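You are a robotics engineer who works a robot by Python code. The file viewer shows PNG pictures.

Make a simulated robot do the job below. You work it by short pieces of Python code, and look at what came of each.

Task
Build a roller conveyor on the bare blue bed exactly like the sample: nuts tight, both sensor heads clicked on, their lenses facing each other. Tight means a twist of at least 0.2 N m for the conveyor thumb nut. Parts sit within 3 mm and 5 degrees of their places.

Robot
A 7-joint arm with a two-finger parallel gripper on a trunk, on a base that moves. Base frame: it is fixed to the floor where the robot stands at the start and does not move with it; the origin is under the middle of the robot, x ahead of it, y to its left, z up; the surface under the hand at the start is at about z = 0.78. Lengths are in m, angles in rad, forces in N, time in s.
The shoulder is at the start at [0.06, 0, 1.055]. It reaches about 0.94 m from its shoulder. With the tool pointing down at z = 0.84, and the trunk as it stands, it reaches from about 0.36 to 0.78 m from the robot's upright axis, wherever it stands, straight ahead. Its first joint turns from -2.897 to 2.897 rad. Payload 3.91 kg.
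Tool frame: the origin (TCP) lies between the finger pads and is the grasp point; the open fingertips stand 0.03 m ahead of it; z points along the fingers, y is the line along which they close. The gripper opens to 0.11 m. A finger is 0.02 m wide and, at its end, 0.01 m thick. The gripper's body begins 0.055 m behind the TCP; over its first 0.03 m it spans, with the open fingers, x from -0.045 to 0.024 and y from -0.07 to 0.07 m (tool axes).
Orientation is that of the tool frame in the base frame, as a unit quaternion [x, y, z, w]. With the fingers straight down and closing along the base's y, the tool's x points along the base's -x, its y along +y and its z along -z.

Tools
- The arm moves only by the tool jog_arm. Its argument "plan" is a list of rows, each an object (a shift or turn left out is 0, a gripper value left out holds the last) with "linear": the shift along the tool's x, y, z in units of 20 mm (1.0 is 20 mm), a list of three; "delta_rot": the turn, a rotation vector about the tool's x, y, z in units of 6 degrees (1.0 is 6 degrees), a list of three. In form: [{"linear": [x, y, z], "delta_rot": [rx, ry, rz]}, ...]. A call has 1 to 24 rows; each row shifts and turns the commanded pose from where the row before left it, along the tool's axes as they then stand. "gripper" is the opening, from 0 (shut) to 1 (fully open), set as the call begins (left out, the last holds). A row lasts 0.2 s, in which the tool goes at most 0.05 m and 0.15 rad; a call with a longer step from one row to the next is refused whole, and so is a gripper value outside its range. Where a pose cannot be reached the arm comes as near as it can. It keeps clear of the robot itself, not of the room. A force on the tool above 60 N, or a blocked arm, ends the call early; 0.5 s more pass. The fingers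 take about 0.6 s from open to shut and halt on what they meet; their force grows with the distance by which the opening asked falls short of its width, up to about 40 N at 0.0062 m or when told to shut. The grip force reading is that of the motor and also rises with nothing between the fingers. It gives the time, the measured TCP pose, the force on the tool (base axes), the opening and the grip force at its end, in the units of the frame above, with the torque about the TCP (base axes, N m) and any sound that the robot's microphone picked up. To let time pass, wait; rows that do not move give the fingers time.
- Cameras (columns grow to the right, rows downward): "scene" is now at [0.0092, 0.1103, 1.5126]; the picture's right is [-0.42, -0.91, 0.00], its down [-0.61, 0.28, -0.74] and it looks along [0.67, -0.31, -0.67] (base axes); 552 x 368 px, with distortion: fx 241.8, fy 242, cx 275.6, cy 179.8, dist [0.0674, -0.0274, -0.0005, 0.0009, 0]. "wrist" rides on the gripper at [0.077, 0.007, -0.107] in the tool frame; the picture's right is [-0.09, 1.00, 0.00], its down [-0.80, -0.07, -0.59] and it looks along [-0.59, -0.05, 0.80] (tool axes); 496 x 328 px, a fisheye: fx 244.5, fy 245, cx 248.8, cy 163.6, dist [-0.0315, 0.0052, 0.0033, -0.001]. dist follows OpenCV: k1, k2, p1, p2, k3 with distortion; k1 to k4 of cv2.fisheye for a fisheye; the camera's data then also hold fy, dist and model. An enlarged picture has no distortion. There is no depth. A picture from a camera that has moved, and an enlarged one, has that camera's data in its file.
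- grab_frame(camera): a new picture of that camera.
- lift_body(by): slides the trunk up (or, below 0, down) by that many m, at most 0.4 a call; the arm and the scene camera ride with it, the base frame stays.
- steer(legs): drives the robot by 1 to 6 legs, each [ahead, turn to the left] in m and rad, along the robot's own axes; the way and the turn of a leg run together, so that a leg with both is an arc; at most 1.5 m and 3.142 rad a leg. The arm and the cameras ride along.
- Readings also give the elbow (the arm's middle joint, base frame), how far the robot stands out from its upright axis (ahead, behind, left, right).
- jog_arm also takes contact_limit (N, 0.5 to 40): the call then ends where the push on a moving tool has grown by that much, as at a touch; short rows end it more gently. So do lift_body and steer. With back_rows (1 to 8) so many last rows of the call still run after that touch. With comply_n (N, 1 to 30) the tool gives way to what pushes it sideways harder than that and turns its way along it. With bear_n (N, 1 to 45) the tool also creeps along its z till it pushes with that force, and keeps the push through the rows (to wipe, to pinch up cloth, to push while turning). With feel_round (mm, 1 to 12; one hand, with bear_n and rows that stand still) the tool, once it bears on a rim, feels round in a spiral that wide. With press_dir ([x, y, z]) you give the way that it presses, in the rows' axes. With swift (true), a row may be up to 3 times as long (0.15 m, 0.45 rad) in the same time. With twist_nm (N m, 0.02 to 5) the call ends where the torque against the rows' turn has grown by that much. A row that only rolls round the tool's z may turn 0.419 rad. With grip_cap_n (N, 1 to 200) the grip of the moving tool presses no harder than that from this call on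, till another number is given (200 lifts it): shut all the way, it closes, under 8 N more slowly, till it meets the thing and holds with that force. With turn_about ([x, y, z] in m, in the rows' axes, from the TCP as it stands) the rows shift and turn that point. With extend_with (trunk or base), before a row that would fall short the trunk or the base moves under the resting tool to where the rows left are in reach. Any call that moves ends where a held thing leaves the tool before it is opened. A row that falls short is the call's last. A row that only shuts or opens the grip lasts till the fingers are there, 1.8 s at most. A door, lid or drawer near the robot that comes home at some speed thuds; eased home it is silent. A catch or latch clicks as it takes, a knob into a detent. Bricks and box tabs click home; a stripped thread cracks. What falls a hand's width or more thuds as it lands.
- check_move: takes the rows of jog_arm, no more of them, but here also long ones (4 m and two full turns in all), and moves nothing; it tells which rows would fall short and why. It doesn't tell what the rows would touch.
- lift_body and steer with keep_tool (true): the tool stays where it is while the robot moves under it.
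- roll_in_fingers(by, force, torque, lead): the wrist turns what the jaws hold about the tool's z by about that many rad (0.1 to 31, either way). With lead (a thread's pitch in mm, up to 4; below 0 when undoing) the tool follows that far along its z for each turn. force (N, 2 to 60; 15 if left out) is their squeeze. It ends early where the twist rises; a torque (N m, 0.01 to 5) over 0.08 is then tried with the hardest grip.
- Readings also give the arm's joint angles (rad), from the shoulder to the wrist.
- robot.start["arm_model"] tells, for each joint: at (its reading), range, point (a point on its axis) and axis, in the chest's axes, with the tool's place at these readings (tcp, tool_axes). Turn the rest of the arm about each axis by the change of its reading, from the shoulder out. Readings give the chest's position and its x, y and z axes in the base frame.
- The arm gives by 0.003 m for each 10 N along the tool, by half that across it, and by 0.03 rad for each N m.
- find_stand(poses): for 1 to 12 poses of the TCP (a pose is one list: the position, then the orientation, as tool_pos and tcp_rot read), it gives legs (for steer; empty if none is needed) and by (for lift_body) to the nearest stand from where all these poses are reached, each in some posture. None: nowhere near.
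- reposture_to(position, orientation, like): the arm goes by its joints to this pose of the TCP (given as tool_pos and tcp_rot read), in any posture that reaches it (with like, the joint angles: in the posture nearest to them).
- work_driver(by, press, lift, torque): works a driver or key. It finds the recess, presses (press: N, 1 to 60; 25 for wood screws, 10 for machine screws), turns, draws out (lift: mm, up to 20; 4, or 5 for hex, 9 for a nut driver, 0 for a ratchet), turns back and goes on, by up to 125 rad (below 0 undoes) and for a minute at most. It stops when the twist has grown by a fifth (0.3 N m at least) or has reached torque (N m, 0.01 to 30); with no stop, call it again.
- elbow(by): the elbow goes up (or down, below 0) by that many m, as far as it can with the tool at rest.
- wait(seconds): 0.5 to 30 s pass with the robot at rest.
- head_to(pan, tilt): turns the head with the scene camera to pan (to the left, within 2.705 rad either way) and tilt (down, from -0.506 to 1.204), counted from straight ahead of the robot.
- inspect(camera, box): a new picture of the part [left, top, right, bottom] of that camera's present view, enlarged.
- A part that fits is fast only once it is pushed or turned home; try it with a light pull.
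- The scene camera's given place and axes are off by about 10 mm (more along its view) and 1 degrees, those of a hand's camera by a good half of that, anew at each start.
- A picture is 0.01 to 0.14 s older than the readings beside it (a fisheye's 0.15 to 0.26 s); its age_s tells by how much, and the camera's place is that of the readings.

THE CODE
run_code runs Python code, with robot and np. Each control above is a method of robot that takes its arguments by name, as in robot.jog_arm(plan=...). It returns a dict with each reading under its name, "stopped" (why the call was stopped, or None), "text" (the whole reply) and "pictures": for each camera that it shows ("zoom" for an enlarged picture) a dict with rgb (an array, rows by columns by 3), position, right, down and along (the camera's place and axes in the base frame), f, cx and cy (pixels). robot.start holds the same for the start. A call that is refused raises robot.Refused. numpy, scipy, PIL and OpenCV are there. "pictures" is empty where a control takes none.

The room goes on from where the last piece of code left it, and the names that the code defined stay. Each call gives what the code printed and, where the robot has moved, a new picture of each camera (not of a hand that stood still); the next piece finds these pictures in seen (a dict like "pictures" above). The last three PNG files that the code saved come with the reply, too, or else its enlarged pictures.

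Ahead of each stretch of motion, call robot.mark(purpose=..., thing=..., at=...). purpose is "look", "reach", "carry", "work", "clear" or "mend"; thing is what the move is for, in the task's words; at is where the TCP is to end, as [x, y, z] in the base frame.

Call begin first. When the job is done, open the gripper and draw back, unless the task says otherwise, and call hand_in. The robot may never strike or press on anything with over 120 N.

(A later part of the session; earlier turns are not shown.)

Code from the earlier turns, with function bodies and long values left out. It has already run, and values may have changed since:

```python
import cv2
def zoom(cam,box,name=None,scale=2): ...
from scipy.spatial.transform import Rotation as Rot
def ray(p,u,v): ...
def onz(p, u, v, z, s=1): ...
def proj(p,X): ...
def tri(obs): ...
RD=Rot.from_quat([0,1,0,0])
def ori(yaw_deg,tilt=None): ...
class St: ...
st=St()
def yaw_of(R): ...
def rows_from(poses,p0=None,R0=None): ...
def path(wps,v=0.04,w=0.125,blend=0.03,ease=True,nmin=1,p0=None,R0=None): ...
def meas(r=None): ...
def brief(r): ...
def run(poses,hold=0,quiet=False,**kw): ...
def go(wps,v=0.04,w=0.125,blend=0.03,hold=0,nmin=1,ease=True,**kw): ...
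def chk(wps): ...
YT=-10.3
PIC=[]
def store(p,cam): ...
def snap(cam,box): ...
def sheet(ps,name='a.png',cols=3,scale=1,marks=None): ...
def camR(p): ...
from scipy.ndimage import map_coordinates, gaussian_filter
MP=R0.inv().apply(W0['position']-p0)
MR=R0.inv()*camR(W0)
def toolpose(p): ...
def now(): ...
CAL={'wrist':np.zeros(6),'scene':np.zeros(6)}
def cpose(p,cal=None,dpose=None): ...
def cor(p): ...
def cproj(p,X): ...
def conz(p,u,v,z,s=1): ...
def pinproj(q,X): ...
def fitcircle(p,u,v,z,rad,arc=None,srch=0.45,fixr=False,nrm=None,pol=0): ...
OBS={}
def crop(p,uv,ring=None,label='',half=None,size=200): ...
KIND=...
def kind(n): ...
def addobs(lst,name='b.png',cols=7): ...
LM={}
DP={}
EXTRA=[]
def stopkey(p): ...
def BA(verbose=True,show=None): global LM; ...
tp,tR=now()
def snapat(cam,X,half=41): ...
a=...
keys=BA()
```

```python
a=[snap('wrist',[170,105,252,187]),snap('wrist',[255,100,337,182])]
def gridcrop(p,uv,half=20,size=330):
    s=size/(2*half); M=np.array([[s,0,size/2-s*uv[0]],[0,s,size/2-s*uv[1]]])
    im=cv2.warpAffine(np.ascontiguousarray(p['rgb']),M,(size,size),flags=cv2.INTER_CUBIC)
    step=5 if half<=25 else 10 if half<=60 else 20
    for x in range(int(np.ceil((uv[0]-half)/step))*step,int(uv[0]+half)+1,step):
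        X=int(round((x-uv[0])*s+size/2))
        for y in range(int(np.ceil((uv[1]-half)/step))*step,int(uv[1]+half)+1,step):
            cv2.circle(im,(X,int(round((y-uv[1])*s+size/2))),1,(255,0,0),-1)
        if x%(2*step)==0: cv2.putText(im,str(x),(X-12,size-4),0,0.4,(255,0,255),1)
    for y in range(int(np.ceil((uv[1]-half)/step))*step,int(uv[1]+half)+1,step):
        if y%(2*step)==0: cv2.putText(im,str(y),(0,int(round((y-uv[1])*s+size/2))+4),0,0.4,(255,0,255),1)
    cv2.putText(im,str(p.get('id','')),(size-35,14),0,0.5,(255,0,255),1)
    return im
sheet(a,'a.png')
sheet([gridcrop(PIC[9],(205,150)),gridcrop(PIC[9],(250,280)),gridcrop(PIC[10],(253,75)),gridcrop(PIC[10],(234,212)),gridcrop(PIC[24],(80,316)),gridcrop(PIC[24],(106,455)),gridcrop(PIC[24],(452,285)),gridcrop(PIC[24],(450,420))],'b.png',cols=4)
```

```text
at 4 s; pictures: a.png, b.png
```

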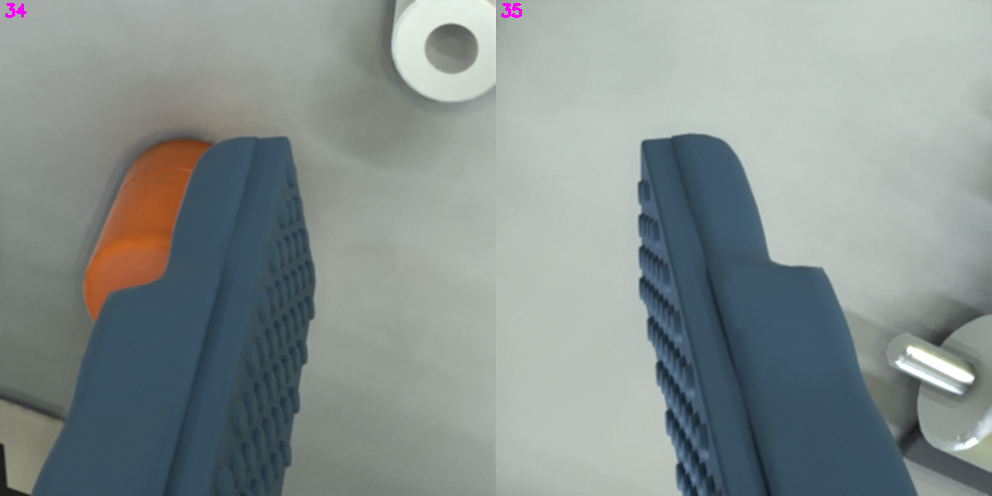

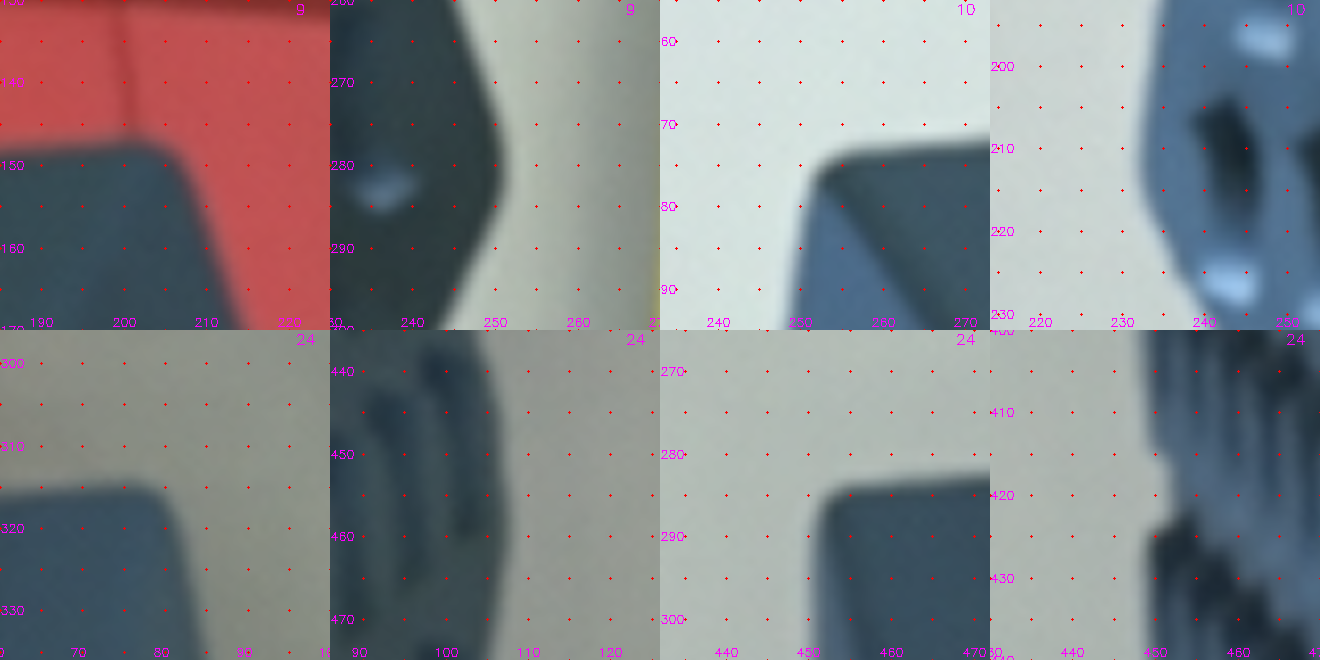

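```python
def toolray(p,u,v,cw=None):
    cw=CAL['wrist'] if cw is None else cw
    o=MP+MR.apply(cw[:3]); R=MR*Rot.from_rotvec(cw[3:])
    d=R.apply([(u-p['cx'])/p['f'],(v-p['cy'])/p['f'],1]); return o,d/np.linalg.norm(d)
def toolz(p,u,v,z,cw=None):
    o,d=toolray(p,u,v,cw); return o+d*(z-o[2])/d[2]
FING=[(9,206.0,147.5),(10,252.0,74.0),(9,251.8,280.5),(10,231.8,213),(24,81.0,314.6),(24,450.8,284.7)]
def fingc(X,cw):
    A=[toolz(PIC[i],u,v,0.03,cw) for i,u,v in FING]
    return np.array([(A[0][1]+A[1][1])/0.0003,(A[2][1]+A[3][1])/0.0003,(A[4][1]+A[5][1])/0.0002,
      (A[0][0]-A[1][0])/0.0002,(A[2][0]-A[3][0])/0.0002,(A[4][0]-A[5][0])/0.0002,(A[0][0]+A[1][0]-A[4][0]-A[5][0])/0.0003,
      (A[0][0]+A[1][0]+A[2][0]+A[3][0])/0.0012,((A[1][1]-A[0][1]-0.110)-(A[5][1]-A[4][1]-0.0396))/0.0003,((A[1][1]-A[0][1])-(A[3][1]-A[2][1]))/0.0003])
print([toolz(PIC[i],u,v,0.03,np.zeros(6)) for i,u,v in FING])
EXTRA[:]=[fingc]; POSE_SIG=(0.0006,0.0015)
keys=BA()
for k in keys: print(np.array(k[1:4]),DP[k]*1000)
print([toolz(PIC[i],u,v,0.03) for i,u,v in FING],fingc(None,CAL['wrist']))
```

```text
[array([ 0.0076, -0.055 ,  0.03  ]), array([0.0079, 0.0555, 0.03  ]), array([-0.0114, -0.0549,  0.03  ]), array([-0.0109,  0.0555,  0.03  ]), array([ 0.0077, -0.0199,  0.03  ]), array([0.0078, 0.0207, 0.03  ])]
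cost 14.2 n 65 rms px 0.17
wrist [-1.3883 -0.7466 -2.1276  3.0903  4.8343  3.1319] sd [0.399  0.4827 0.6808 2.6141 2.3274 1.0795]
scene [-4.8701 -7.3644  3.9542 -8.4327 -2.2688  6.0167]
LF [0.5263 0.1677 0.866 ] [1.2 1.9 3.2]
LN [0.448  0.1821 0.8656] [0.6 0.6 1.1]
RF [ 0.474  -0.1272  0.8505] [0.7 0.8 1.3]
RN [ 0.3949 -0.1134  0.8518] [0.8 0.8 2.4]
g1L [ 0.2924 -0.4538  0.791 ] [1.1 1.9 1.9]
g1R [ 0.2397 -0.7501  0.79  ] [ 6.3 23.9 20. ]
g2L [ 0.7526 -0.2772  0.7893] [1.9 1.6 2.1]
g2R [ 0.718  -0.5727  0.79  ] [16.7 39.5 20. ]
nutL [0.6283 0.1688 0.7924] [0.8 0.7 1.2]
nutR [ 0.3442 -0.4759  0.7925] [1.1 2.  2. ]
r2L [ 0.8634 -0.2751  0.796 ] [23.6 10.8 20. ]
r2R [ 0.81   -0.5708  0.796 ] [23.2 40.2 20. ]
rL [0.6057 0.057  0.7983] [0.8 0.5 1. ]
rR [ 0.5531 -0.2383  0.7979] [0.9 1.  1.4]
scrLF [0.5325 0.1162 0.7886] [0.7 0.6 1.2]
scrLN [0.424  0.1355 0.7895] [0.7 0.6 1.2]
scrRF [ 0.4973 -0.0805  0.7882] [0.7 0.6 1.2]
scrRN [ 0.3888 -0.0611  0.7894] [0.7 0.6 1.4]
sp1 [ 0.6922 -0.1477  0.7994] [1.1 0.8 1.3]
sp2 [ 0.6679 -0.0623  0.7998] [0.9 0.6 1.1]
sp3 [ 0.6775 -0.0157  0.7999] [0.9 0.6 1.1]
spL [0.6772 0.1503 0.8003] [1.1 0.7 1.6]
y1 [ 0.618  -0.2103  0.7899] [1.  0.9 1.4]
y2 [ 0.6939 -0.2354  0.7895] [1.3 1.  1.6]
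[0.009  0.1106 1.5126] [-0.016   0.03    0.0002 -0.0254 -0.0136  0.0152]
[0.0091 0.1105 1.5126] [-0.0129  0.0008  0.0075 -0.0105 -0.0139 -0.0023]
[0.0092 0.1103 1.5126] [ 0.022  -0.0411 -0.0021  0.0306  0.0261 -0.0091]
[ 0.3606 -0.0496  1.1819] [ 0.3212  0.3478 -0.0818 -1.0031  1.011  -1.8834]
[0.4649 0.0342 1.0969] [-0.2877 -1.1746 -0.0165  1.9409 -1.2065  3.0164]
[0.6037 0.1319 0.9721] [-0.1181  0.7176  0.0565 -0.6682  0.4263 -1.5449]
[array([ 0.0095, -0.0556,  0.03  ]), array([0.0095, 0.0557, 0.03  ]), array([-0.0095, -0.0556,  0.03  ]), array([-0.0094,  0.0556,  0.03  ]), array([ 0.0096, -0.0205,  0.03  ]), array([0.0095, 0.0204, 0.03  ])] [ 0.052   0.0561 -0.0851 -0.0435 -0.4195  0.2597 -0.3368  0.0625 -0.0337  0.5283]
at 4 s; pictures: none, as the robot has not moved
```

```python
def zat(p,u,v,xy,s=1):
    o,d=ray(cor(p),(u+0.5)/s-0.5,(v+0.5)/s-0.5); t=((np.array(xy)[:2]-o[:2])@d[:2])/(d[:2]@d[:2]); X=o+t*d; return X[2],np.linalg.norm(X[:2]-np.array(xy)[:2])
P=PIC[0]
c=conz(P,327,728,0.78,2); print(c,zat(P,269,604,c,2))
zb=zat(P,269,604,c,2)[0]+0.006
b=conz(P,375,488,zb,2); print('post',b,zb)
print('nut top',np.array(zat(P,301,300,b,2))-[zb,0])
ex=np.array([np.cos(np.radians(YT)),np.sin(np.radians(YT)),0]); ey=np.array([-ex[1],ex[0],0])
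cn=b-0.008*ex+0.015*ey
for n,(u,v) in dict(redbot=(305,463),redtop=(286,417),greentop=(277,390)).items(): print(n,np.array(zat(P,u,v,cn,2))-[zb,0])
cn=b-0.012*ex-0.008*ey
for n,(u,v) in dict(ybot=(355,388),ytop=(346,360)).items(): print(n,np.array(zat(P,u,v,cn,2))-[zb,0])
print(conz(P,317,145,zb+0.08,2),conz(P,301,300,zb+0.08,2))
a=[snap('wrist',[0,150,100,270]),snap('wrist',[0,100,120,220])]
sheet(a,scale=1.5)
```

```text
[0.7971 0.2345 0.78  ] (np.float64(0.8381551238645352), np.float64(0.00012110248464567649))
post [0.8299 0.1967 0.8442] 0.8441551238645352
nut top [0.0789 0.001 ]
redbot [0.0218 0.0006]
redtop [0.0413 0.0008]
greentop [0.0522 0.0015]
ybot [0.0513 0.0013]
ytop [0.0625 0.002 ]
[0.907  0.1815 0.9242] [0.8284 0.1955 0.9242]
at 4 s; pictures: a.png
```

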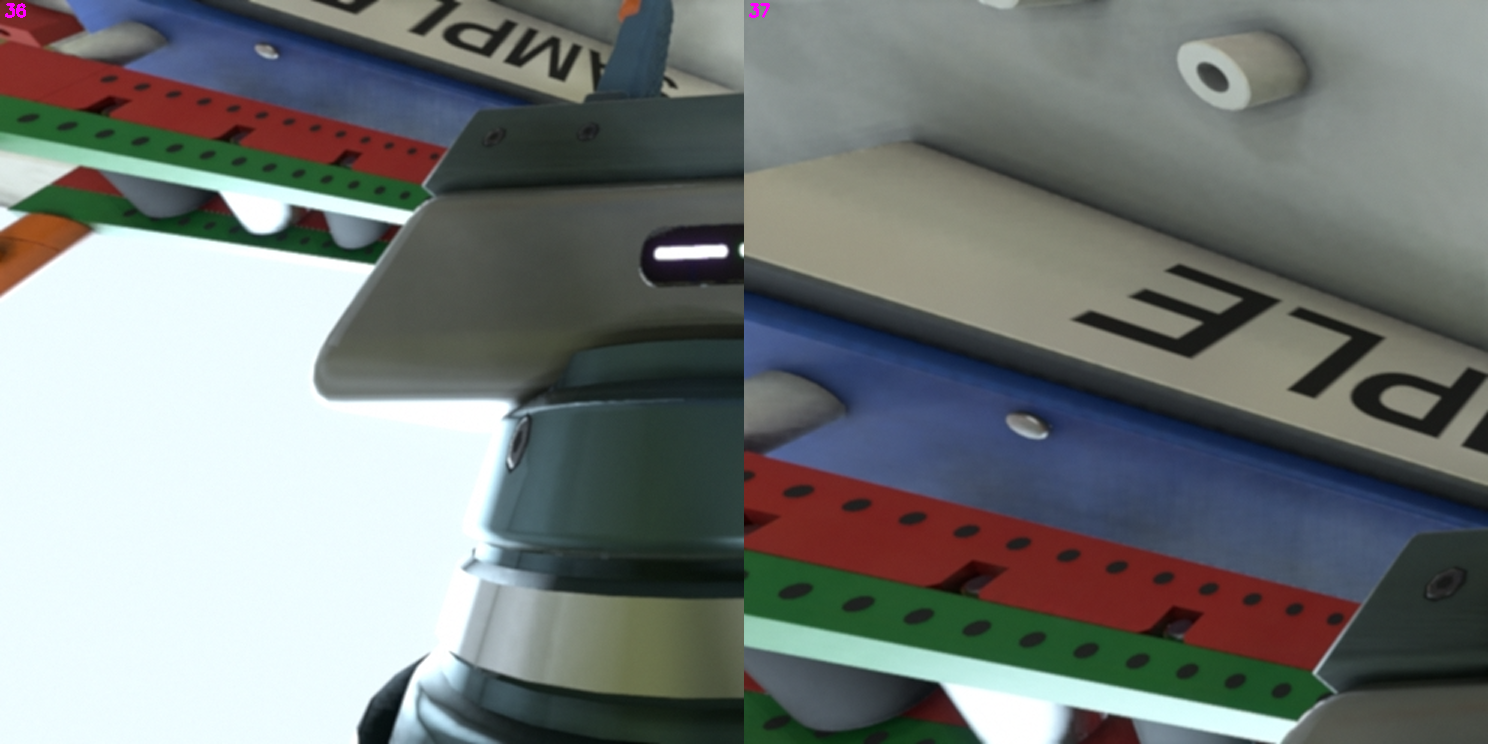

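```python
X=conz(PIC[24],*OBS[(24,'spL')],0.800); print(X)
err=tp-st.p
tgt=np.array([X[0]-err[0],X[1]-err[1],0.816])
r=go([(np.r_[tgt[:2],0.845],None),(tgt,None)],v=0.02,hold=1)
tp,tR=now(); print(tp,(tp-st.p)*1000,(tR*st.R.inv()).as_rotvec()*1000)
q=snapat('wrist',X)
uv=cproj(q,X); print(uv)
addobs([(q['id'],'spL',*uv)])
Y=conz(q,*OBS[(q['id'],'spL')],0.800); print(Y,tR.inv().apply(Y-tp))
sheet([q])
```

```text
[0.6764 0.1501 0.8   ]
t 4.9 p [0.6768 0.1505 0.816 ] yaw 22.15 err [-0.9576  0.7788  0.    ] erot [ 0.3818 -1.964   2.5786] F [0.0, -0.3, 0.3] T [0.02, -0.02, -0.02] w 0.0397 gf 0.1 stop None ["joints allow a turn about the tool's z of: [3.665, -3.316]"]
[0.6768 0.1502 0.8171] [-0.9494  0.4727  1.1005] [-0.7185 -0.2238  1.0624]
[247.34   252.2294]
[0.6751 0.15   0.8   ] [0.0017 0.0005 0.0171]
at 5 s; pictures: scene, wrist, b.png, a.png
```

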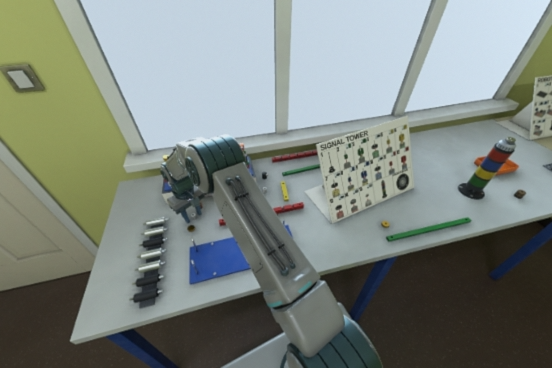

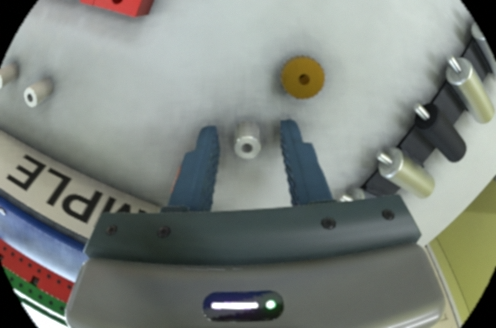

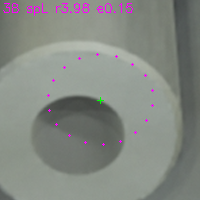

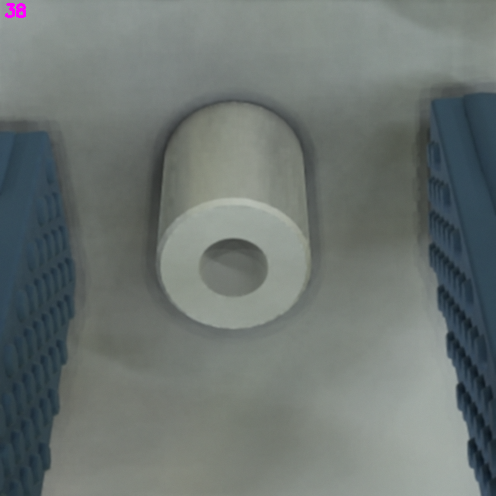

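```python
def coarse(p,u,v,z,rad,pol,rng=0.004,step=0.0003):
    q=cor(p); C=onz(q,u,v,z); im=gaussian_filter(p['rgb'].astype(float),(1.2,1.2,0))
    th=np.linspace(0,2*np.pi,36,endpoint=False); D=np.c_[np.cos(th),np.sin(th),0*th]
    g=np.arange(-rng,rng+1e-9,step); G=np.stack(np.meshgrid(g,g),-1).reshape(-1,2); Cs=C+np.c_[G,0*G[:,0]]
    def samp(r):
        uv=pinproj(q,(Cs[:,None]+r*D[None]).reshape(-1,3))
        return np.stack([map_coordinates(im[...,c],[uv[:,1],uv[:,0]],order=1,mode='nearest') for c in range(3)],-1).reshape(len(Cs),-1,3)
    d=samp(rad+0.0005)-samp(rad-0.0005)
    d=np.linalg.norm(d,axis=2) if pol==0 else np.maximum(0,pol*d.sum(2))
    sc=np.sqrt(d).mean(1); return pinproj(q,Cs[sc.argmax()])[0]
def find(p,n,X=None,rng=0.004,z=None,add=True):
    X=LM[n] if X is None else X; z0,rad,pol=kind(n); z=X[2] if z is None else z
    uv=coarse(p,*cproj(p,X),z,rad,pol,rng); uv,r,C,ring,e=fitcircle(p,*uv,z,rad,pol=pol,srch=0.3)
    if add: OBS[(p['id'],n)]=uv
    return uv,r,C,crop(p,uv,ring,'%d %s r%.2f e%.2f'%(p['id'],n,r*1000,e))
KIND.update({'scr':(0.788,0.0042,0),'sp':(0.800,0.0034,1),'r':(0.798,0.00375,1),'y':(0.7897,0.00375,1),'L':(0.866,0.002,0),'R':(0.851,0.0015,0),'nut':(0.7924,0.00325,1),'g':(0.7897,0.00375,1)})
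uv,r_,C,im=find(q,'spL'); print(uv,r_,C,tR.inv().apply(C-tp))
ims=[im]
for n in ('nutL','rL','sp3'):
    p=snapat('wrist',LM[n])
    if p:
        uv,r_,C,im=find(p,n); ims.append(im); print(n,r_,(C-LM[n])*1000)
sheet(ims,cols=5)
keys=BA(show=['spL','nutL','LF','rL'])
for k in keys[3:]: print(np.array(k[1:4]),DP[k]*1000)
```

```text
[233.0083 267.5668] 0.00359298748360204 [0.6784 0.1492 0.8003] [-0.0011 -0.0015  0.0168]
nutL 0.003406415904083846 [ 0.7947 -0.6833  0.    ]
rL 0.003906274955036312 [ 0.2439 -2.0773  0.    ]
sp3 0.0033615893919414783 [ 1.0894 -3.2685  0.    ]
cost 17.4 n 69 rms px 0.17
wrist [-1.2281 -0.9912 -2.1739  1.546   3.8813  3.0917] sd [0.3536 0.4368 0.6796 2.2611 2.0542 1.0672]
scene [-5.5169 -6.2898  5.0894 -6.7899 -1.6167  6.4073]
LF [0.5265 0.1671 0.8667] [1.2 1.9 3.2]
nutL [0.6284 0.1682 0.7933] [0.6 0.5 1. ]
rL [0.6057 0.0566 0.7993] [0.6 0.4 0.9]
spL [0.6774 0.1496 0.8008] [0.8 0.5 1.1]
[ 0.3606 -0.0496  1.1819] [ 0.4351  0.3723  0.0391 -1.0706  1.1427 -1.5937]
[0.4649 0.0342 1.0969] [-0.4201 -1.0407 -0.1577  1.8192 -1.4946  3.2485]
[0.6027 0.1278 0.9239] [ 0.5381 -0.4935  0.6127  0.0226  1.043  -0.8325]
[0.6037 0.1319 0.9721] [-0.5949  1.0409 -0.542  -0.5795 -0.5305 -1.2129]
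at 5 s; pictures: a.png
```

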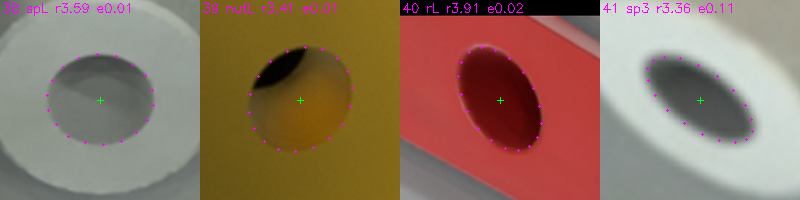

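```python
r=go([(st.p+st.R.apply([-0.001,-0.0012,0]),None)],hold=3,gripper=0.0,grip_cap_n=25)
q=snap('wrist',[207,105,289,187])
robot.mark(purpose='carry',thing='first white spacer to the far left post',at=[0.5265,0.167,0.826])
r=go([(np.r_[st.p[:2],0.915],None),([0.5265,0.167,0.915],ori(10))],hold=2,blend=0.04)
tp,tR=now(); print(tp,(tp-st.p)*1000,(tR*st.R.inv()).as_rotvec()*1000)
q2=snap('wrist',[207,90,289,172]); sheet([q,q2],scale=1.5)
```

```text
t 6.4 p [0.6791 0.149  0.8167] yaw 22.15 err [-0.0343  0.0168  0.7   ] erot [ 0.3818 -1.964   2.5786] F [-0.3, -0.6, 0.4] T [0.01, 0.01, 0.0] w 0.0147 gf 23.5 stop None ['mean force: [-0.3, -0.09, 0.27]', "joints allow a turn about the tool's z of: [3.665, -3.316]"]
t 8.3 p [0.5269 0.1665 0.9166] yaw 10.10 err [ 0.4 -0.5  1.6] erot [3.8109 2.3413 1.7162] F [-0.3, 0.7, -0.3] T [0.02, -0.01, 0.01] w 0.0147 gf 24.1 stop None ['mean force: [-0.45, -0.23, -0.46]', "joints allow a turn about the tool's z of: [3.665, -4.014]"]
[0.5263 0.1655 0.9159] [-0.2313 -1.499   0.9471] [4.1628 6.262  0.7923]
at 8 s; pictures: scene, wrist, a.png
```

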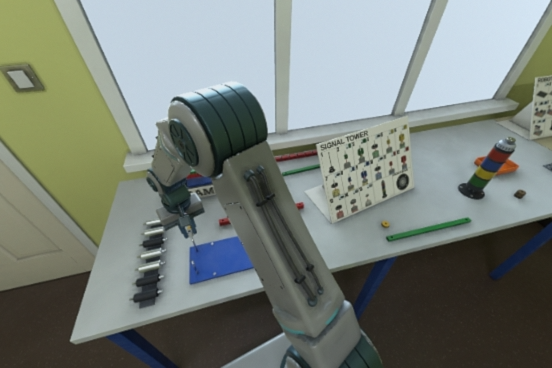

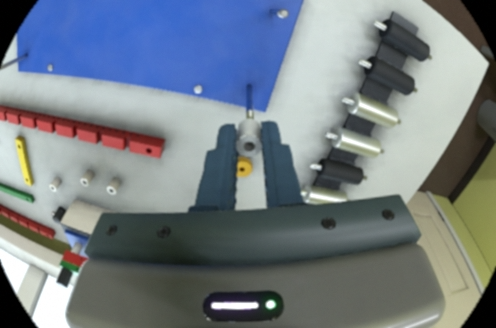

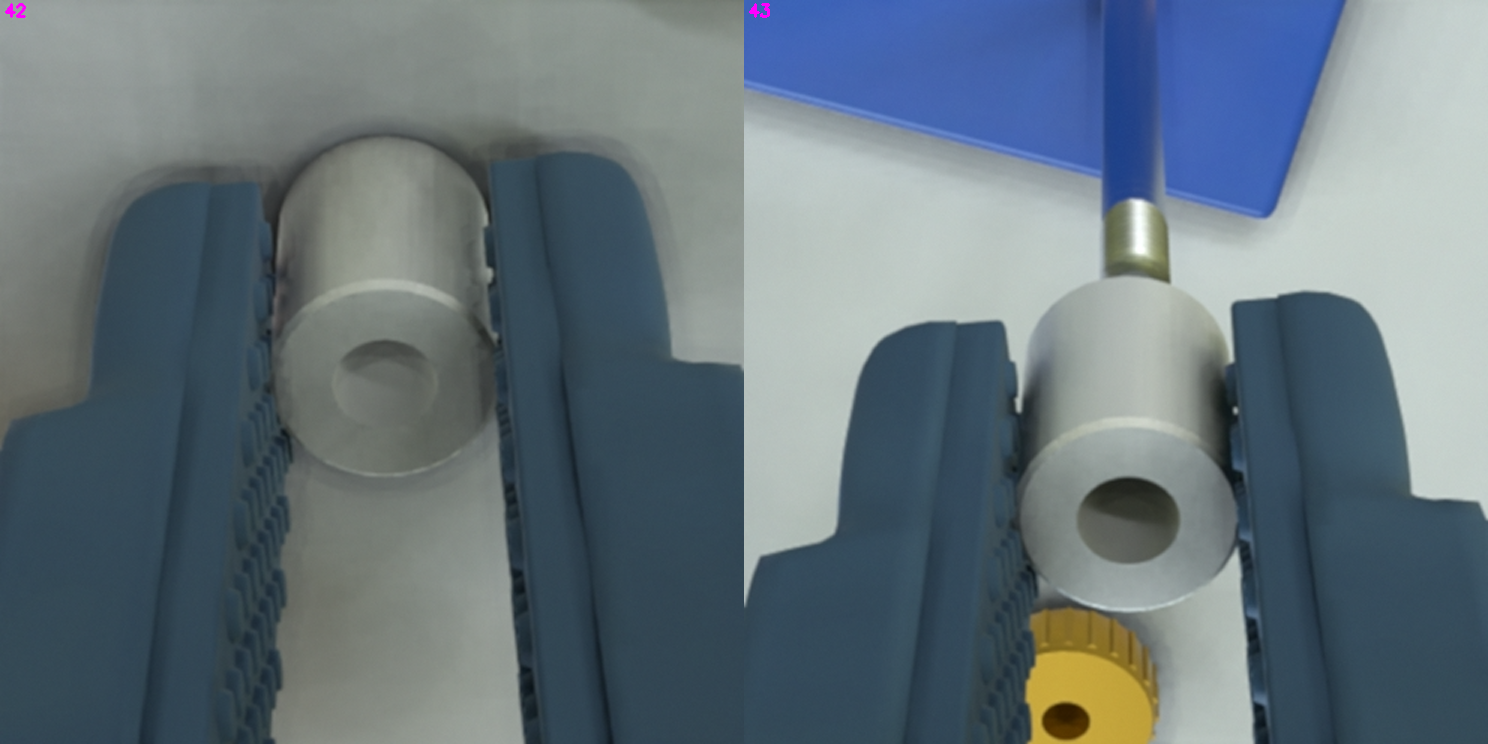

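```python
BEDM={'LN':(-0.04,0.15),'LF':(0.04,0.15),'RN':(-0.04,-0.15),'RF':(0.04,-0.15),'scrLN':(-0.055,0.1),'scrLF':(0.055,0.1),'scrRN':(-0.055,-0.1),'scrRF':(0.055,-0.1)}
def bedpose(X):
    ns=[n for n in BEDM if n in X]; A=np.array([BEDM[n] for n in ns]); B=np.array([X[n][:2] for n in ns]); a=A-A.mean(0); b=B-B.mean(0)
    th=np.arctan2((a[:,0]*b[:,1]-a[:,1]*b[:,0]).sum(),(a*b).sum()); M=np.array([[np.cos(th),-np.sin(th)],[np.sin(th),np.cos(th)]])
    c=B.mean(0)-M@A.mean(0); return c,th,(B-(A@M.T+c))
def bedc(X,cw):
    c,th,e=bedpose(X); z=lambda ns: np.array([X[n][2] for n in ns])
    out=[e.ravel()/0.00015]
    for grp in (['scrLN','scrLF','scrRN','scrRF'],['LN','LF'],['RN','RF'],['sp1','sp2','sp3','spL'],['rL','rR','r2L','r2R'],['y1','y2'],['g1L','g1R','g2L','g2R'],['nutL','nutR']):
        zz=z([n for n in grp if n in X]); out.append((zz-zz.mean())/0.00015)
    for a,b,d in (('rL','rR',.3),('r2L','r2R',.3),('g1L','g1R',.3),('g2L','g2R',.3),('y1','y2',.08)):
        out.append([(np.linalg.norm(X[a]-X[b])-d)/0.0001])
    return np.concatenate(out)
EXTRA[:]=[fingc,bedc]; POSE_SIG=(0.0008,0.002)
def observe(names,cam='wrist',name='a.png',tol=0.12,rng=0.004,show=True):
    ims=[];got=[]
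    for n in names:
        p=snapat(cam,LM[n])
        if p is None: continue
        uv=cproj(p,LM[n]); H,W=p['rgb'].shape[:2]
        if not(10<uv[0]<W-10 and 10<uv[1]<H-10): continue
        try: uv,r_,C,im=find(p,n,add=False,rng=rng)
        except Exception as ex: continue
        ok=abs(r_/kind(n)[1]-1)<(tol if n not in('LN','LF','RN','RF') else 0.2) and np.linalg.norm(C-LM[n])<rng*1.3
        if ok: OBS[(p['id'],n)]=uv; got.append((p['id'],n))
        else: cv2.line(im,(0,199),(199,160),(255,0,0),3)
        ims.append(im)
    if ims and show: sheet(ims,name,cols=7)
    return got
got=observe(['scrLF','scrLN','LN','scrRF','RF','rL','rR','nutL','sp1','sp2','sp3','y1'])
print(got)
keys=BA()
for k in keys[3:]: print(np.array(k[1:4]),DP[k]*1000)
c,th,e=bedpose(LM); print(c,np.degrees(th),e.ravel()*1000)
```

```text
[(44, 'scrLF'), (46, 'LN'), (47, 'scrRF'), (48, 'RF'), (49, 'rL'), (50, 'rR'), (51, 'nutL'), (53, 'sp2'), (54, 'sp3'), (55, 'y1')]
cost 24.2 n 79 rms px 0.3
wrist [-0.988  -1.4838 -2.276  -1.57    2.5425  2.4728] sd [0.2369 0.3605 0.6742 1.651  1.3894 0.9382]
scene [-4.8699 -4.0159  2.8455 -4.2489 -1.1574  7.0042]
LF [0.5267 0.1675 0.865 ] [0.6 0.4 0.7]
LN [0.448  0.1816 0.865 ] [0.6 0.4 0.7]
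RF [ 0.4734 -0.1278  0.8515] [0.7 0.5 0.7]
RN [ 0.3947 -0.1137  0.8515] [0.7 0.5 0.8]
g1L [ 0.2917 -0.455   0.7907] [1.1 1.  0.9]
g1R [ 0.2384 -0.7502  0.7907] [1.4 1.  0.9]
g2L [ 0.7523 -0.2783  0.7907] [1.1 0.8 0.9]
g2R [ 0.7182 -0.5764  0.7907] [1.3 0.8 0.9]
nutL [0.6287 0.168  0.7925] [0.6 0.4 0.7]
nutR [ 0.3435 -0.477   0.7925] [1.1 1.  0.8]
r2L [ 0.8623 -0.2761  0.7985] [1.2 0.9 0.7]
r2R [ 0.8087 -0.5712  0.7986] [1.3 0.9 0.7]
rL [0.6059 0.0561 0.7986] [0.6 0.4 0.7]
rR [ 0.5527 -0.2391  0.7985] [0.8 0.4 0.7]
scrLF [0.5326 0.1155 0.7886] [0.6 0.4 0.7]
scrLN [0.4242 0.1351 0.7886] [0.6 0.5 0.7]
scrRF [ 0.4971 -0.0812  0.7886] [0.6 0.4 0.7]
scrRN [ 0.3888 -0.0617  0.7886] [0.6 0.5 0.7]
sp1 [ 0.6919 -0.1487  0.8005] [0.7 0.5 0.8]
sp2 [ 0.6678 -0.0633  0.8005] [0.7 0.5 0.7]
sp3 [ 0.6775 -0.0168  0.8005] [0.7 0.5 0.7]
spL [0.6776 0.1493 0.8005] [0.6 0.5 0.8]
y1 [ 0.6178 -0.2113  0.7905] [0.8 0.5 0.8]
y2 [ 0.6937 -0.2365  0.7905] [0.8 0.5 0.8]
[ 0.3606 -0.0496  1.1819] [ 0.1803 -0.1911 -0.4956  0.1829  0.8116 -1.2824]
[0.4498 0.1585 1.0232] [ 1.0342  1.0036  0.2864 -2.7843  0.0374 -3.2577]
[0.4649 0.0342 1.0969] [-0.7048 -1.4286 -0.3966  2.9028 -1.5305  3.7095]
[0.6027 0.1278 0.9239] [ 0.1376 -0.5775  0.8833 -0.1446  1.3141 -0.8584]
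[0.6037 0.1319 0.9721] [-0.8807  0.9738 -0.3951 -0.2204 -0.5616 -1.1612]
[0.4607 0.0269] -10.222827911621565 [ 0.0662 -0.016  -0.0293  0.0336 -0.0205 -0.0376 -0.0488  0.0567 -0.0794 -0.0234  0.0311 -0.0724  0.02    0.0095  0.0606  0.0496]
at 8 s; pictures: a.png
```

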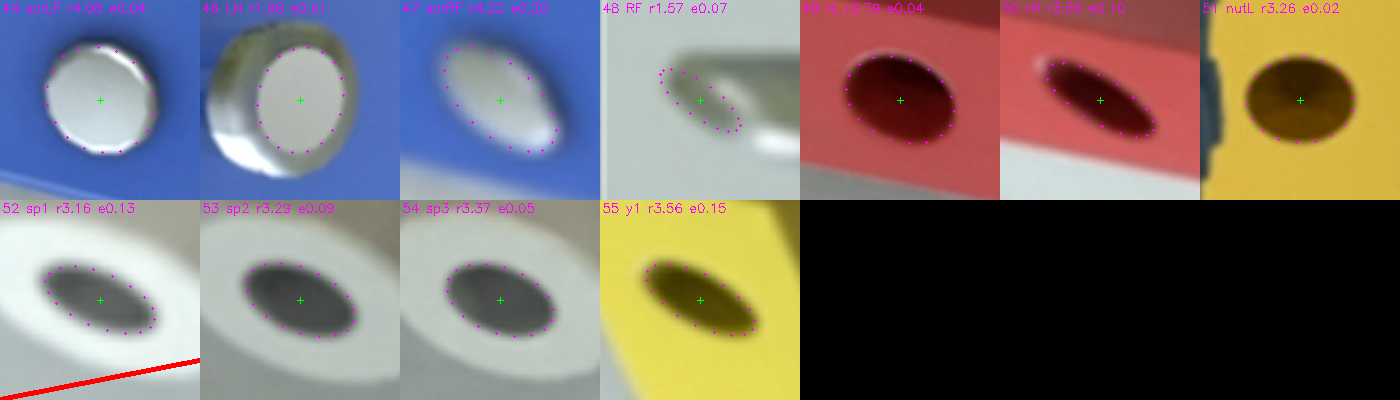

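```python
def cpose(p,cal=None,dpose=None):
    cam=p.get('cam','wrist' if p.get('model')=='fisheye' else 'scene'); q=dict(p); q['cam']=cam
    c=CAL[cam]+DP.get(stopkey(q),np.zeros(6)); R=camR(p); o=np.array(p['position'],float)
    return o+R.apply(c[:3]),R*Rot.from_rotvec(c[3:])
def truepose(p):
    o,R=cpose(p); cw=CAL['wrist']; Rt=R*(MR*Rot.from_rotvec(cw[3:])).inv(); return o-Rt.apply(MP+MR.apply(cw[:3])),Rt
for k in keys[3:]:
    p=[x for x in PIC if stopkey(x)==k][0]; a,A=truepose(p); b,B=toolpose(p); print(p['id'],a,'true-read',(a-b)*1000,(A*B.inv()).as_rotvec()*1000,'tilt',(A*ori(round(yaw_of(A))).inv()).as_rotvec()*1000)
for pid in (24,38):
    for rad,pol in ((0.0034,1),(0.0073,0)):
        print(pid,fitcircle(PIC[pid],*OBS[(pid,'spL')],0.8005,rad,pol=pol,srch=0.1)[1:3])
def toolpic(p):
    # the picture, placed in a frame that is the tool's turned so that z is up
    cw=CAL['wrist']; q=dict(p); o=RD.apply(MP+MR.apply(cw[:3])); M=(RD*MR*Rot.from_rotvec(cw[3:])).as_matrix()
    q['position']=o; q['right'],q['down'],q['along']=M.T; q['cam']='tool'; return q
CAL['tool']=np.zeros(6)
def inhand(p,u,v,zt,rad,pol=1,srch=0.2,arc=None):
    uv,r_,C,ring,e=fitcircle(toolpic(p),u,v,-zt,rad,pol=pol,srch=srch,arc=arc)
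    return RD.inv().apply(C),r_,crop(p,uv,ring,'r%.3f e%.2f'%(r_*1000,e))
ims=[]
for rad,pol in ((0.0034,1),(0.0073,0)):
    C,r_,im=inhand(PIC[43],256,347,0.016,rad,pol,0.1); print(C,r_); ims.append(im)
sheet(ims)
a,A=truepose(PIC[43]); print('post in tool',A.inv().apply(LM['LF']-a), 'cmd',st.p,a)
print(cproj(PIC[43],LM['LF']),cproj(PIC[43],LM['LF']-[0,0,0.02]),cproj(PIC[43],LM['LF']-[0,0,0.05]))
```

```text
6 [ 0.4373 -0.0563  1.0754] true-read [-0.4422  0.3294  0.2698] [-0.0964  0.1901  1.5137] tilt [-0.0964  0.1901  1.5137]
43 [0.5275 0.1666 0.9165] true-read [1.183  1.1443 0.5863] [-1.6456 -2.9546  2.6322] tilt [2.5078 3.3135 3.4255]
15 [0.5399 0.0393 0.9889] true-read [-1.613  -1.056  -0.7514] [ 0.7059  2.9692 -3.9006] tilt [-2.7146  8.0903 -3.138 ]
38 [0.6768 0.1505 0.8161] true-read [-0.0184  0.3214 -1.0415] [0.5622 0.0198 1.4725] tilt [-0.1561 -0.2048  2.5348]
24 [0.6785 0.1537 0.8661] true-read [ 0.827  -0.7461  0.9135] [-1.0272 -0.5465  0.5988] tilt [-1.2739  0.7251  2.4664]
24 (np.float64(0.0035611179577136045), array([0.6776, 0.1494, 0.8005]))
24 (np.float64(0.00797073015112782), array([0.6773, 0.1493, 0.8005]))
38 (np.float64(0.003567431314049495), array([0.6776, 0.1493, 0.8005]))
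38 (np.float64(0.007570804050848921), array([0.6776, 0.1494, 0.8005]))
[ 0.0007 -0.0001  0.016 ] 0.003548679273927358
[ 0.0005 -0.0001  0.016 ] 0.007560509711185957
post in tool [0.0005 0.0008 0.0515] cmd [0.5265 0.167  0.915 ] [0.5275 0.1666 0.9165]
[261.5166 192.6281] [259.9144 126.0082] [257.9598  44.7351]
at 8 s; pictures: a.png
```

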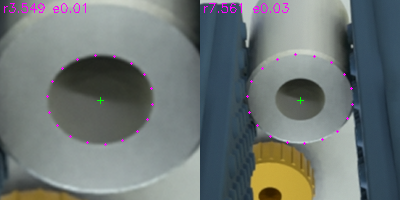

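```python
d=A.apply([0.0,0.0009,0]); xy=st.p[:2]+d[:2]
r=go([(np.r_[xy,0.906],None),(np.r_[xy,0.885],None)],v=0.005,blend=0,ease=False,contact_limit=5)
q=snap('wrist',[207,90,289,172]); sheet([q])
```

```text
t 10.1 p [0.5266 0.1677 0.8851] yaw 10.21 err [ 0.2593 -0.1858  0.1   ] erot [3.8106 2.3411 3.7085] F [0.8, -0.2, -0.8] T [-0.02, -0.01, 0.0] w 0.0147 gf 23.9 stop None ["joints allow a turn about the tool's z of: [3.665, -4.014]"]
at 10 s; pictures: scene, wrist, a.png
```

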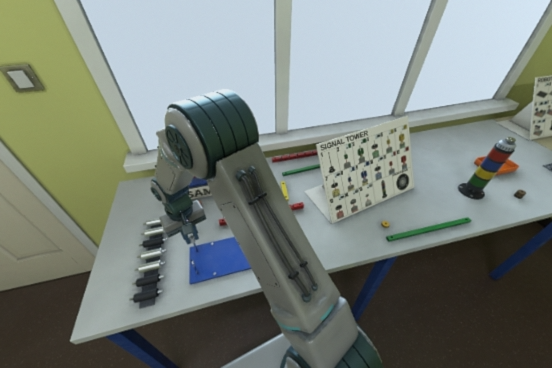

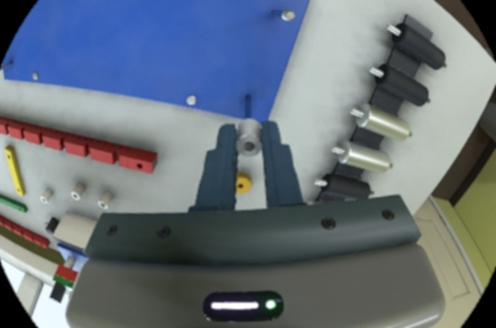

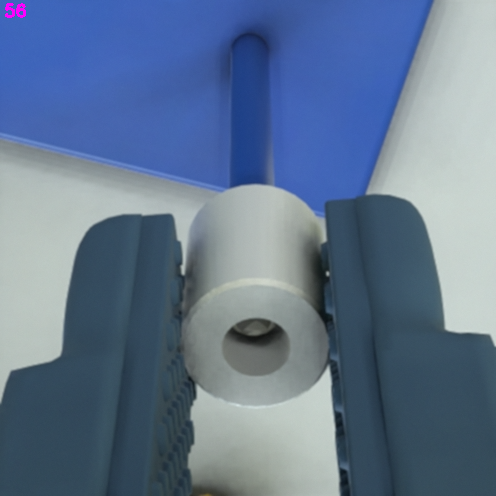

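```python
r=go([(np.r_[xy,0.821],None)],v=0.005,ease=False,contact_limit=5)
tp,tR=now(); print(tp)
q=snap('wrist',[207,105,289,187]); sheet([q])
```

```text
t 12.5 p [0.5271 0.1667 0.8498] yaw 10.21 err [0. 0. 0.] erot [0. 0. 0.] F [2.9, 0.0, 0.0] T [0.0, -0.04, -0.01] w 0.0147 gf 23.8 stop stopped in row 9: the force on the tool changed by as much as was asked; the commanded pose now lies on the row's line, as far along as the tool got ["joints allow a turn about the tool's z of: [3.665, -4.014]", "stopped in row 9: the force on the tool changed by as much as was asked; the commanded pose now lies on the row's line, as far along as the tool got"]
[0.5274 0.1663 0.8506]
at 13 s; pictures: scene, wrist, a.png
```

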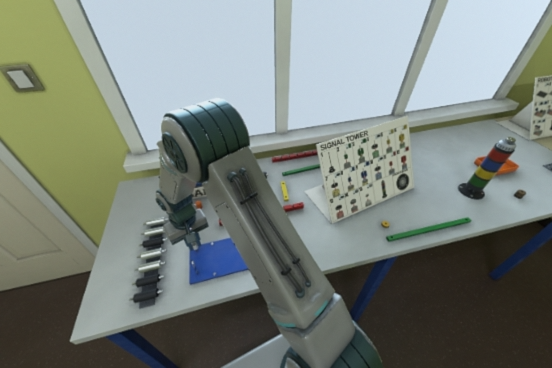

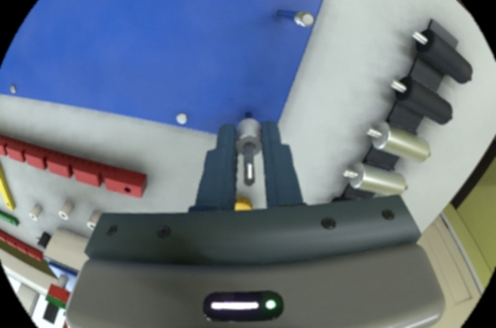

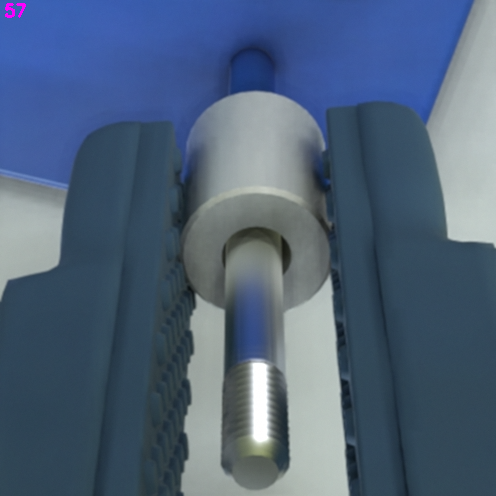

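```python
import re
def run(poses,hold=0,quiet=False,**kw):
    poses=list(poses)+[poses[-1]]*hold
    for i in range(0,len(poses),24):
        ch=poses[i:i+24]; prev=[(st.p.copy(),st.R)]+ch
        r=robot.jog_arm(plan=rows_from(ch),**kw); st.last=r
        st.log.append({k:v for k,v in r.items() if k!='pictures'})
        if r['stopped'] and "row's line" in r['stopped']:
            k=int(re.search(r'row (\d+)',r['stopped']).group(1)); m=(meas(r)[0]+now()[0])/2; best=None
            for j in range(max(1,k-2),k+1):
                (a,Ra),(b,Rb)=prev[j-1],prev[j]; L=(b-a)@(b-a)
                t=np.clip((m-a)@(b-a)/L,-1 if j==max(1,k-2) else 0,1) if L>1e-12 else 1; c=a+t*(b-a); dd=np.linalg.norm(c-m)
                if best is None or dd<=best[0]: best=(dd,c,Ra*Rot.from_rotvec((Ra.inv()*Rb).as_rotvec()*max(t,0)))
            st.p,st.R=best[1],best[2]; break
        elif r['stopped'] or 'bear_n' in kw or 'comply_n' in kw:
            st.p,st.R=meas(r)
            if r['stopped']: break
        else: st.p,st.R=ch[-1]
    if not quiet: brief(r)
    return r
def brief(r):
    p,R=meas(r); e=(R*st.R.inv()).as_rotvec()
    extra=[l for l in r['text'].split('\n') if not l.startswith(('time_s','tool_pos','tcp_rot','ft_force','torque:','gripper_','joint angles','elbow','trunk travel','robot x','stands out','chest','head pan','joints allow'))]
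    print('t',r['time_s'],'p',p,'yaw %.2f'%yaw_of(R),'err',((p-st.p)*1000).round(1),'erot',(e*1000).round(1),'F',r['ft_force'],'T',r['torque'],'w',r['gripper_width'],'gf',r['gripper_force'],extra)
st.p=np.r_[xy,0.8502]; st.R=ori(10)
xy=xy+[0.0006,0]
r=go([(np.r_[xy,0.845],None),(np.r_[xy,0.821],None)],v=0.005,blend=0,ease=False,contact_limit=8)
tp,tR=now(); print(tp)
q=snap('wrist',[207,105,289,187]); sheet([q])
```

```text
t 14.5 p [0.5278 0.1674 0.8242] yaw 10.21 err [ 0.9 -0.5  0.2] erot [2.  0.2 3.7] F [-0.1, -0.1, 0.0] T [0.03, -0.02, -0.05] w 0.0147 gf 24.0 ["stopped in row 6: the force on the tool changed by as much as was asked; the commanded pose now lies on the row's line, as far along as the tool got"]
[0.5273 0.1665 0.8239]
at 14 s; pictures: scene, wrist, a.png
```

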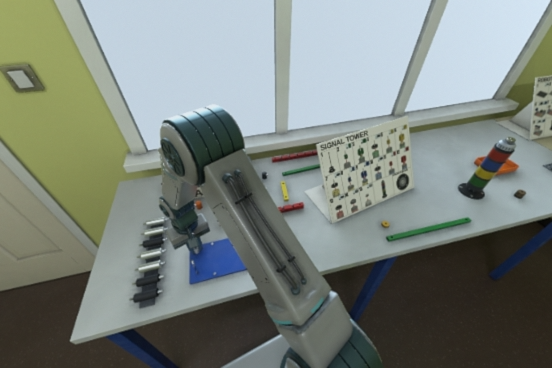

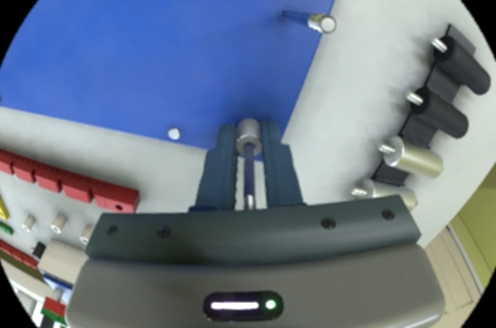

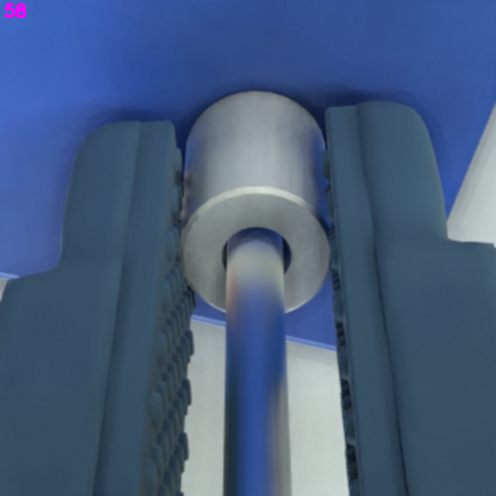

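```python
def release(opening,wps,pre=2,**kw):
    return run([(st.p.copy(),st.R)]*pre+path(wps,**{k:kw.pop(k) for k in ('v','w','blend') if k in kw}),gripper=opening,**kw)
robot.mark(purpose='clear',thing='first white spacer',at=[0.527,0.167,0.905])
r=release(0.33,[(np.r_[st.p[:2],0.905],None)],v=0.03)
robot.mark(purpose='reach',thing='second white spacer',at=[0.6775,-0.0168,0.816])
X=LM['sp3']
r=go([([0.56,0.125,0.915],None),([X[0],X[1],0.89],ori(-35)),([X[0],X[1],0.85],ori(-35))],hold=2)
got=observe(['sp3','sp2','sp1','rL','nutL','y1','y2','rR'],rng=0.005); print(got)
keys=BA(show=['sp3','sp2','sp1'])
p=PIC[-1]; a,A=truepose(p); print(a,(a-st.p)*1000,A.inv().apply(LM['sp3']-a))
```

```text
t 16.3 p [0.5283 0.1701 0.9043] yaw 10.21 err [ 1.4  2.2 -0.7] erot [2.  0.2 3.7] F [0.5, 0.4, 0.3] T [0.02, 0.0, -0.01] w 0.036 gf 0.1 []
t 19.0 p [ 0.6784 -0.0178  0.852 ] yaw -34.80 err [ 0.9 -1.   2. ] erot [ 0.7 -4.4  3.4] F [-0.2, -0.6, 0.4] T [0.01, 0.0, -0.02] w 0.036 gf 0.0 ['mean force: [0.18, 0.23, -0.24]']
[(59, 'sp3'), (60, 'sp2'), (61, 'sp1'), (63, 'y1'), (64, 'y2'), (65, 'rR')]
cost 41.3 n 85 rms px 0.44
wrist [-1.0018 -1.5492 -2.5043 -1.7072  2.5477  2.4145] sd [0.2207 0.3416 0.6357 1.52   1.2857 0.9233]
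scene [-4.9548 -3.98    2.7425 -4.1116 -0.6852  7.4576]
sp1 [ 0.6918 -0.149   0.8006] [0.6 0.4 0.7]
sp2 [ 0.6679 -0.0637  0.8006] [0.6 0.4 0.7]
sp3 [ 0.6776 -0.0171  0.8006] [0.6 0.4 0.7]
  big (64, 'y2') [3.9939 1.5335]
[ 0.6782 -0.0157  0.8518] [0.6447 1.0902 1.7506] [-0.0003 -0.0015  0.0511]
at 19 s; pictures: scene, wrist, a.png
```

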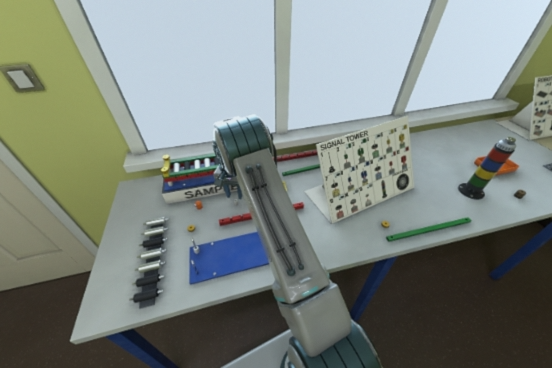

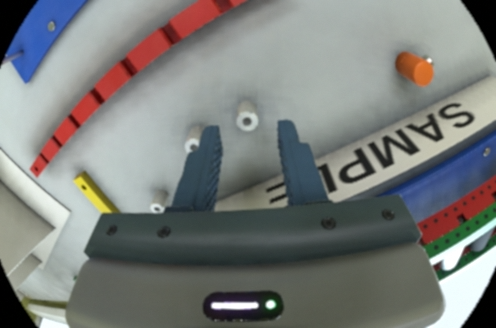

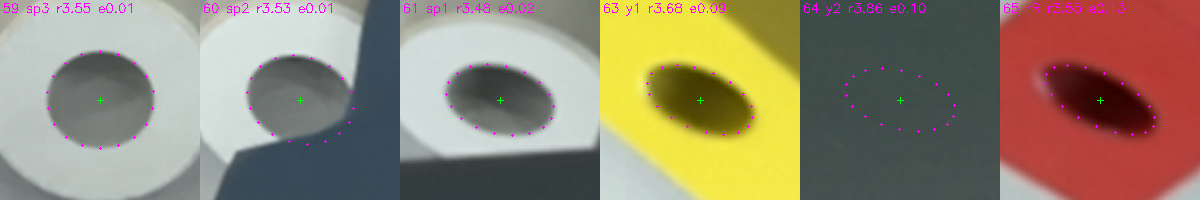

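```python
del OBS[(64,'y2')]
def contrast(p,uv,ring):
    im=p['rgb'].astype(float); a=uv+(ring-uv)*0.75; b=uv+(ring-uv)*1.25
    g=lambda w: np.stack([map_coordinates(im[...,c],[w[:,1],w[:,0]],order=1,mode='nearest') for c in range(3)],-1)
    return np.median(np.linalg.norm(g(a)-g(b),axis=1))
def find(p,n,X=None,rng=0.004,z=None,add=True):
    X=LM[n] if X is None else X; z0,rad,pol=kind(n); z=X[2] if z is None else z
    uv=coarse(p,*cproj(p,X),z,rad,pol,rng); uv,r,C,ring,e=fitcircle(p,*uv,z,rad,pol=pol,srch=0.3)
    c=contrast(p,uv,ring)
    if c<14: r=r*0.01
    if add: OBS[(p['id'],n)]=uv
    return uv,r,C,crop(p,uv,ring,'%d %s r%.2f e%.2f'%(p['id'],n,r*1000,e))
KIND['sp']=(0.8005,0.0035,1)
o1=snapat('wrist',np.array([0.728,0.125,0.80]))
xy=st.p[:2]+(LM['sp3']-a)[:2]
r=go([(np.r_[xy,0.84],None),(np.r_[xy,0.8155],None)],v=0.02)
r=go([(st.p,None)],hold=3,gripper=0.0,grip_cap_n=25)
robot.mark(purpose='carry',thing='second white spacer to the near left post',at=[0.448,0.1816,0.824])
X=LM['LN']
r=go([(np.r_[xy,0.925],None),([X[0],X[1],0.925],ori(-10))],hold=2,blend=0.04)
def spacer_inhand(q):
    t=toolpic(q); u,v=coarse(t,*pinproj(t,np.array([0,0,-0.016]))[0],-0.016,0.00355,1,0.003)
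    C,r1,im=inhand(q,u,v,0.016,0.00355,1,0.2); C2,r2,im2=inhand(q,u,v,0.016,0.0075,0,0.06)
    o=MP+MR.apply(CAL['wrist'][:3]); k=0.5*(0.003565/r1+0.00757/r2); print('inhand',C,r1,r2,k)
    return o+(C-o)*k,im
q2=snap('wrist',[207,90,289,172]); H,im=spacer_inhand(q2); print(H)
got=observe(['scrLN','scrLF','LN','LF','scrRN','scrRF','rL','nutL','rR'],name='b.png'); print(got)
keys=BA(show=['LN'])
a,A=truepose(q2); print(a,(a-st.p)*1000,'post',A.inv().apply(LM['LN']-a))
sheet([o1,q2,im])
```

```text
t 20.0 p [ 0.6769 -0.0186  0.819 ] yaw -34.80 err [-0.  -0.4  3.5] erot [ 1.3 -2.5  3.4] F [0.3, -0.4, -0.4] T [0.0, 0.05, -0.01] w 0.036 gf 0.2 []
t 21.7 p [ 0.677  -0.0189  0.8184] yaw -34.91 err [ 0.1 -0.7  2.9] erot [ 1.3 -2.5  1.5] F [0.3, 1.0, -0.5] T [0.01, 0.0, -0.02] w 0.0147 gf 23.6 ['mean force: [-0.05, -0.03, 0.03]']
t 24.5 p [0.4448 0.1813 0.924 ] yaw -9.98 err [-3.3 -0.1 -1. ] erot [-2.   0.2  0.3] F [0.0, -0.1, -0.4] T [0.02, 0.04, 0.0] w 0.0147 gf 23.8 ['mean force: [-0.15, 0.34, -0.31]']
inhand [ 0.0009 -0.      0.016 ] 0.0035387007957437566 0.0075120624499001405 1.0075722417961013
[ 0.0003 -0.0001  0.0169]
[(68, 'scrLN'), (70, 'LN'), (71, 'LF'), (72, 'scrRN'), (73, 'scrRF')]
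cost 101.1 n 89 rms px 1.6
wrist [-0.8944 -1.5499 -2.4962 -1.7349  1.9778  2.1083] sd [0.2084 0.3329 0.6323 1.4371 1.2089 0.9071]
scene [-4.7254 -3.262   2.5041 -3.5176 -0.9408  7.266 ]
LN [0.4477 0.1816 0.8647] [0.5 0.4 0.7]
  big (70, 'LN') [-6.5556 19.7314]
[0.4452 0.1812 0.924 ] [-2.8761 -0.1602 -0.9921] post [-0.0025  0.001   0.0593]
at 24 s; pictures: scene, wrist, b.png, a.png
```

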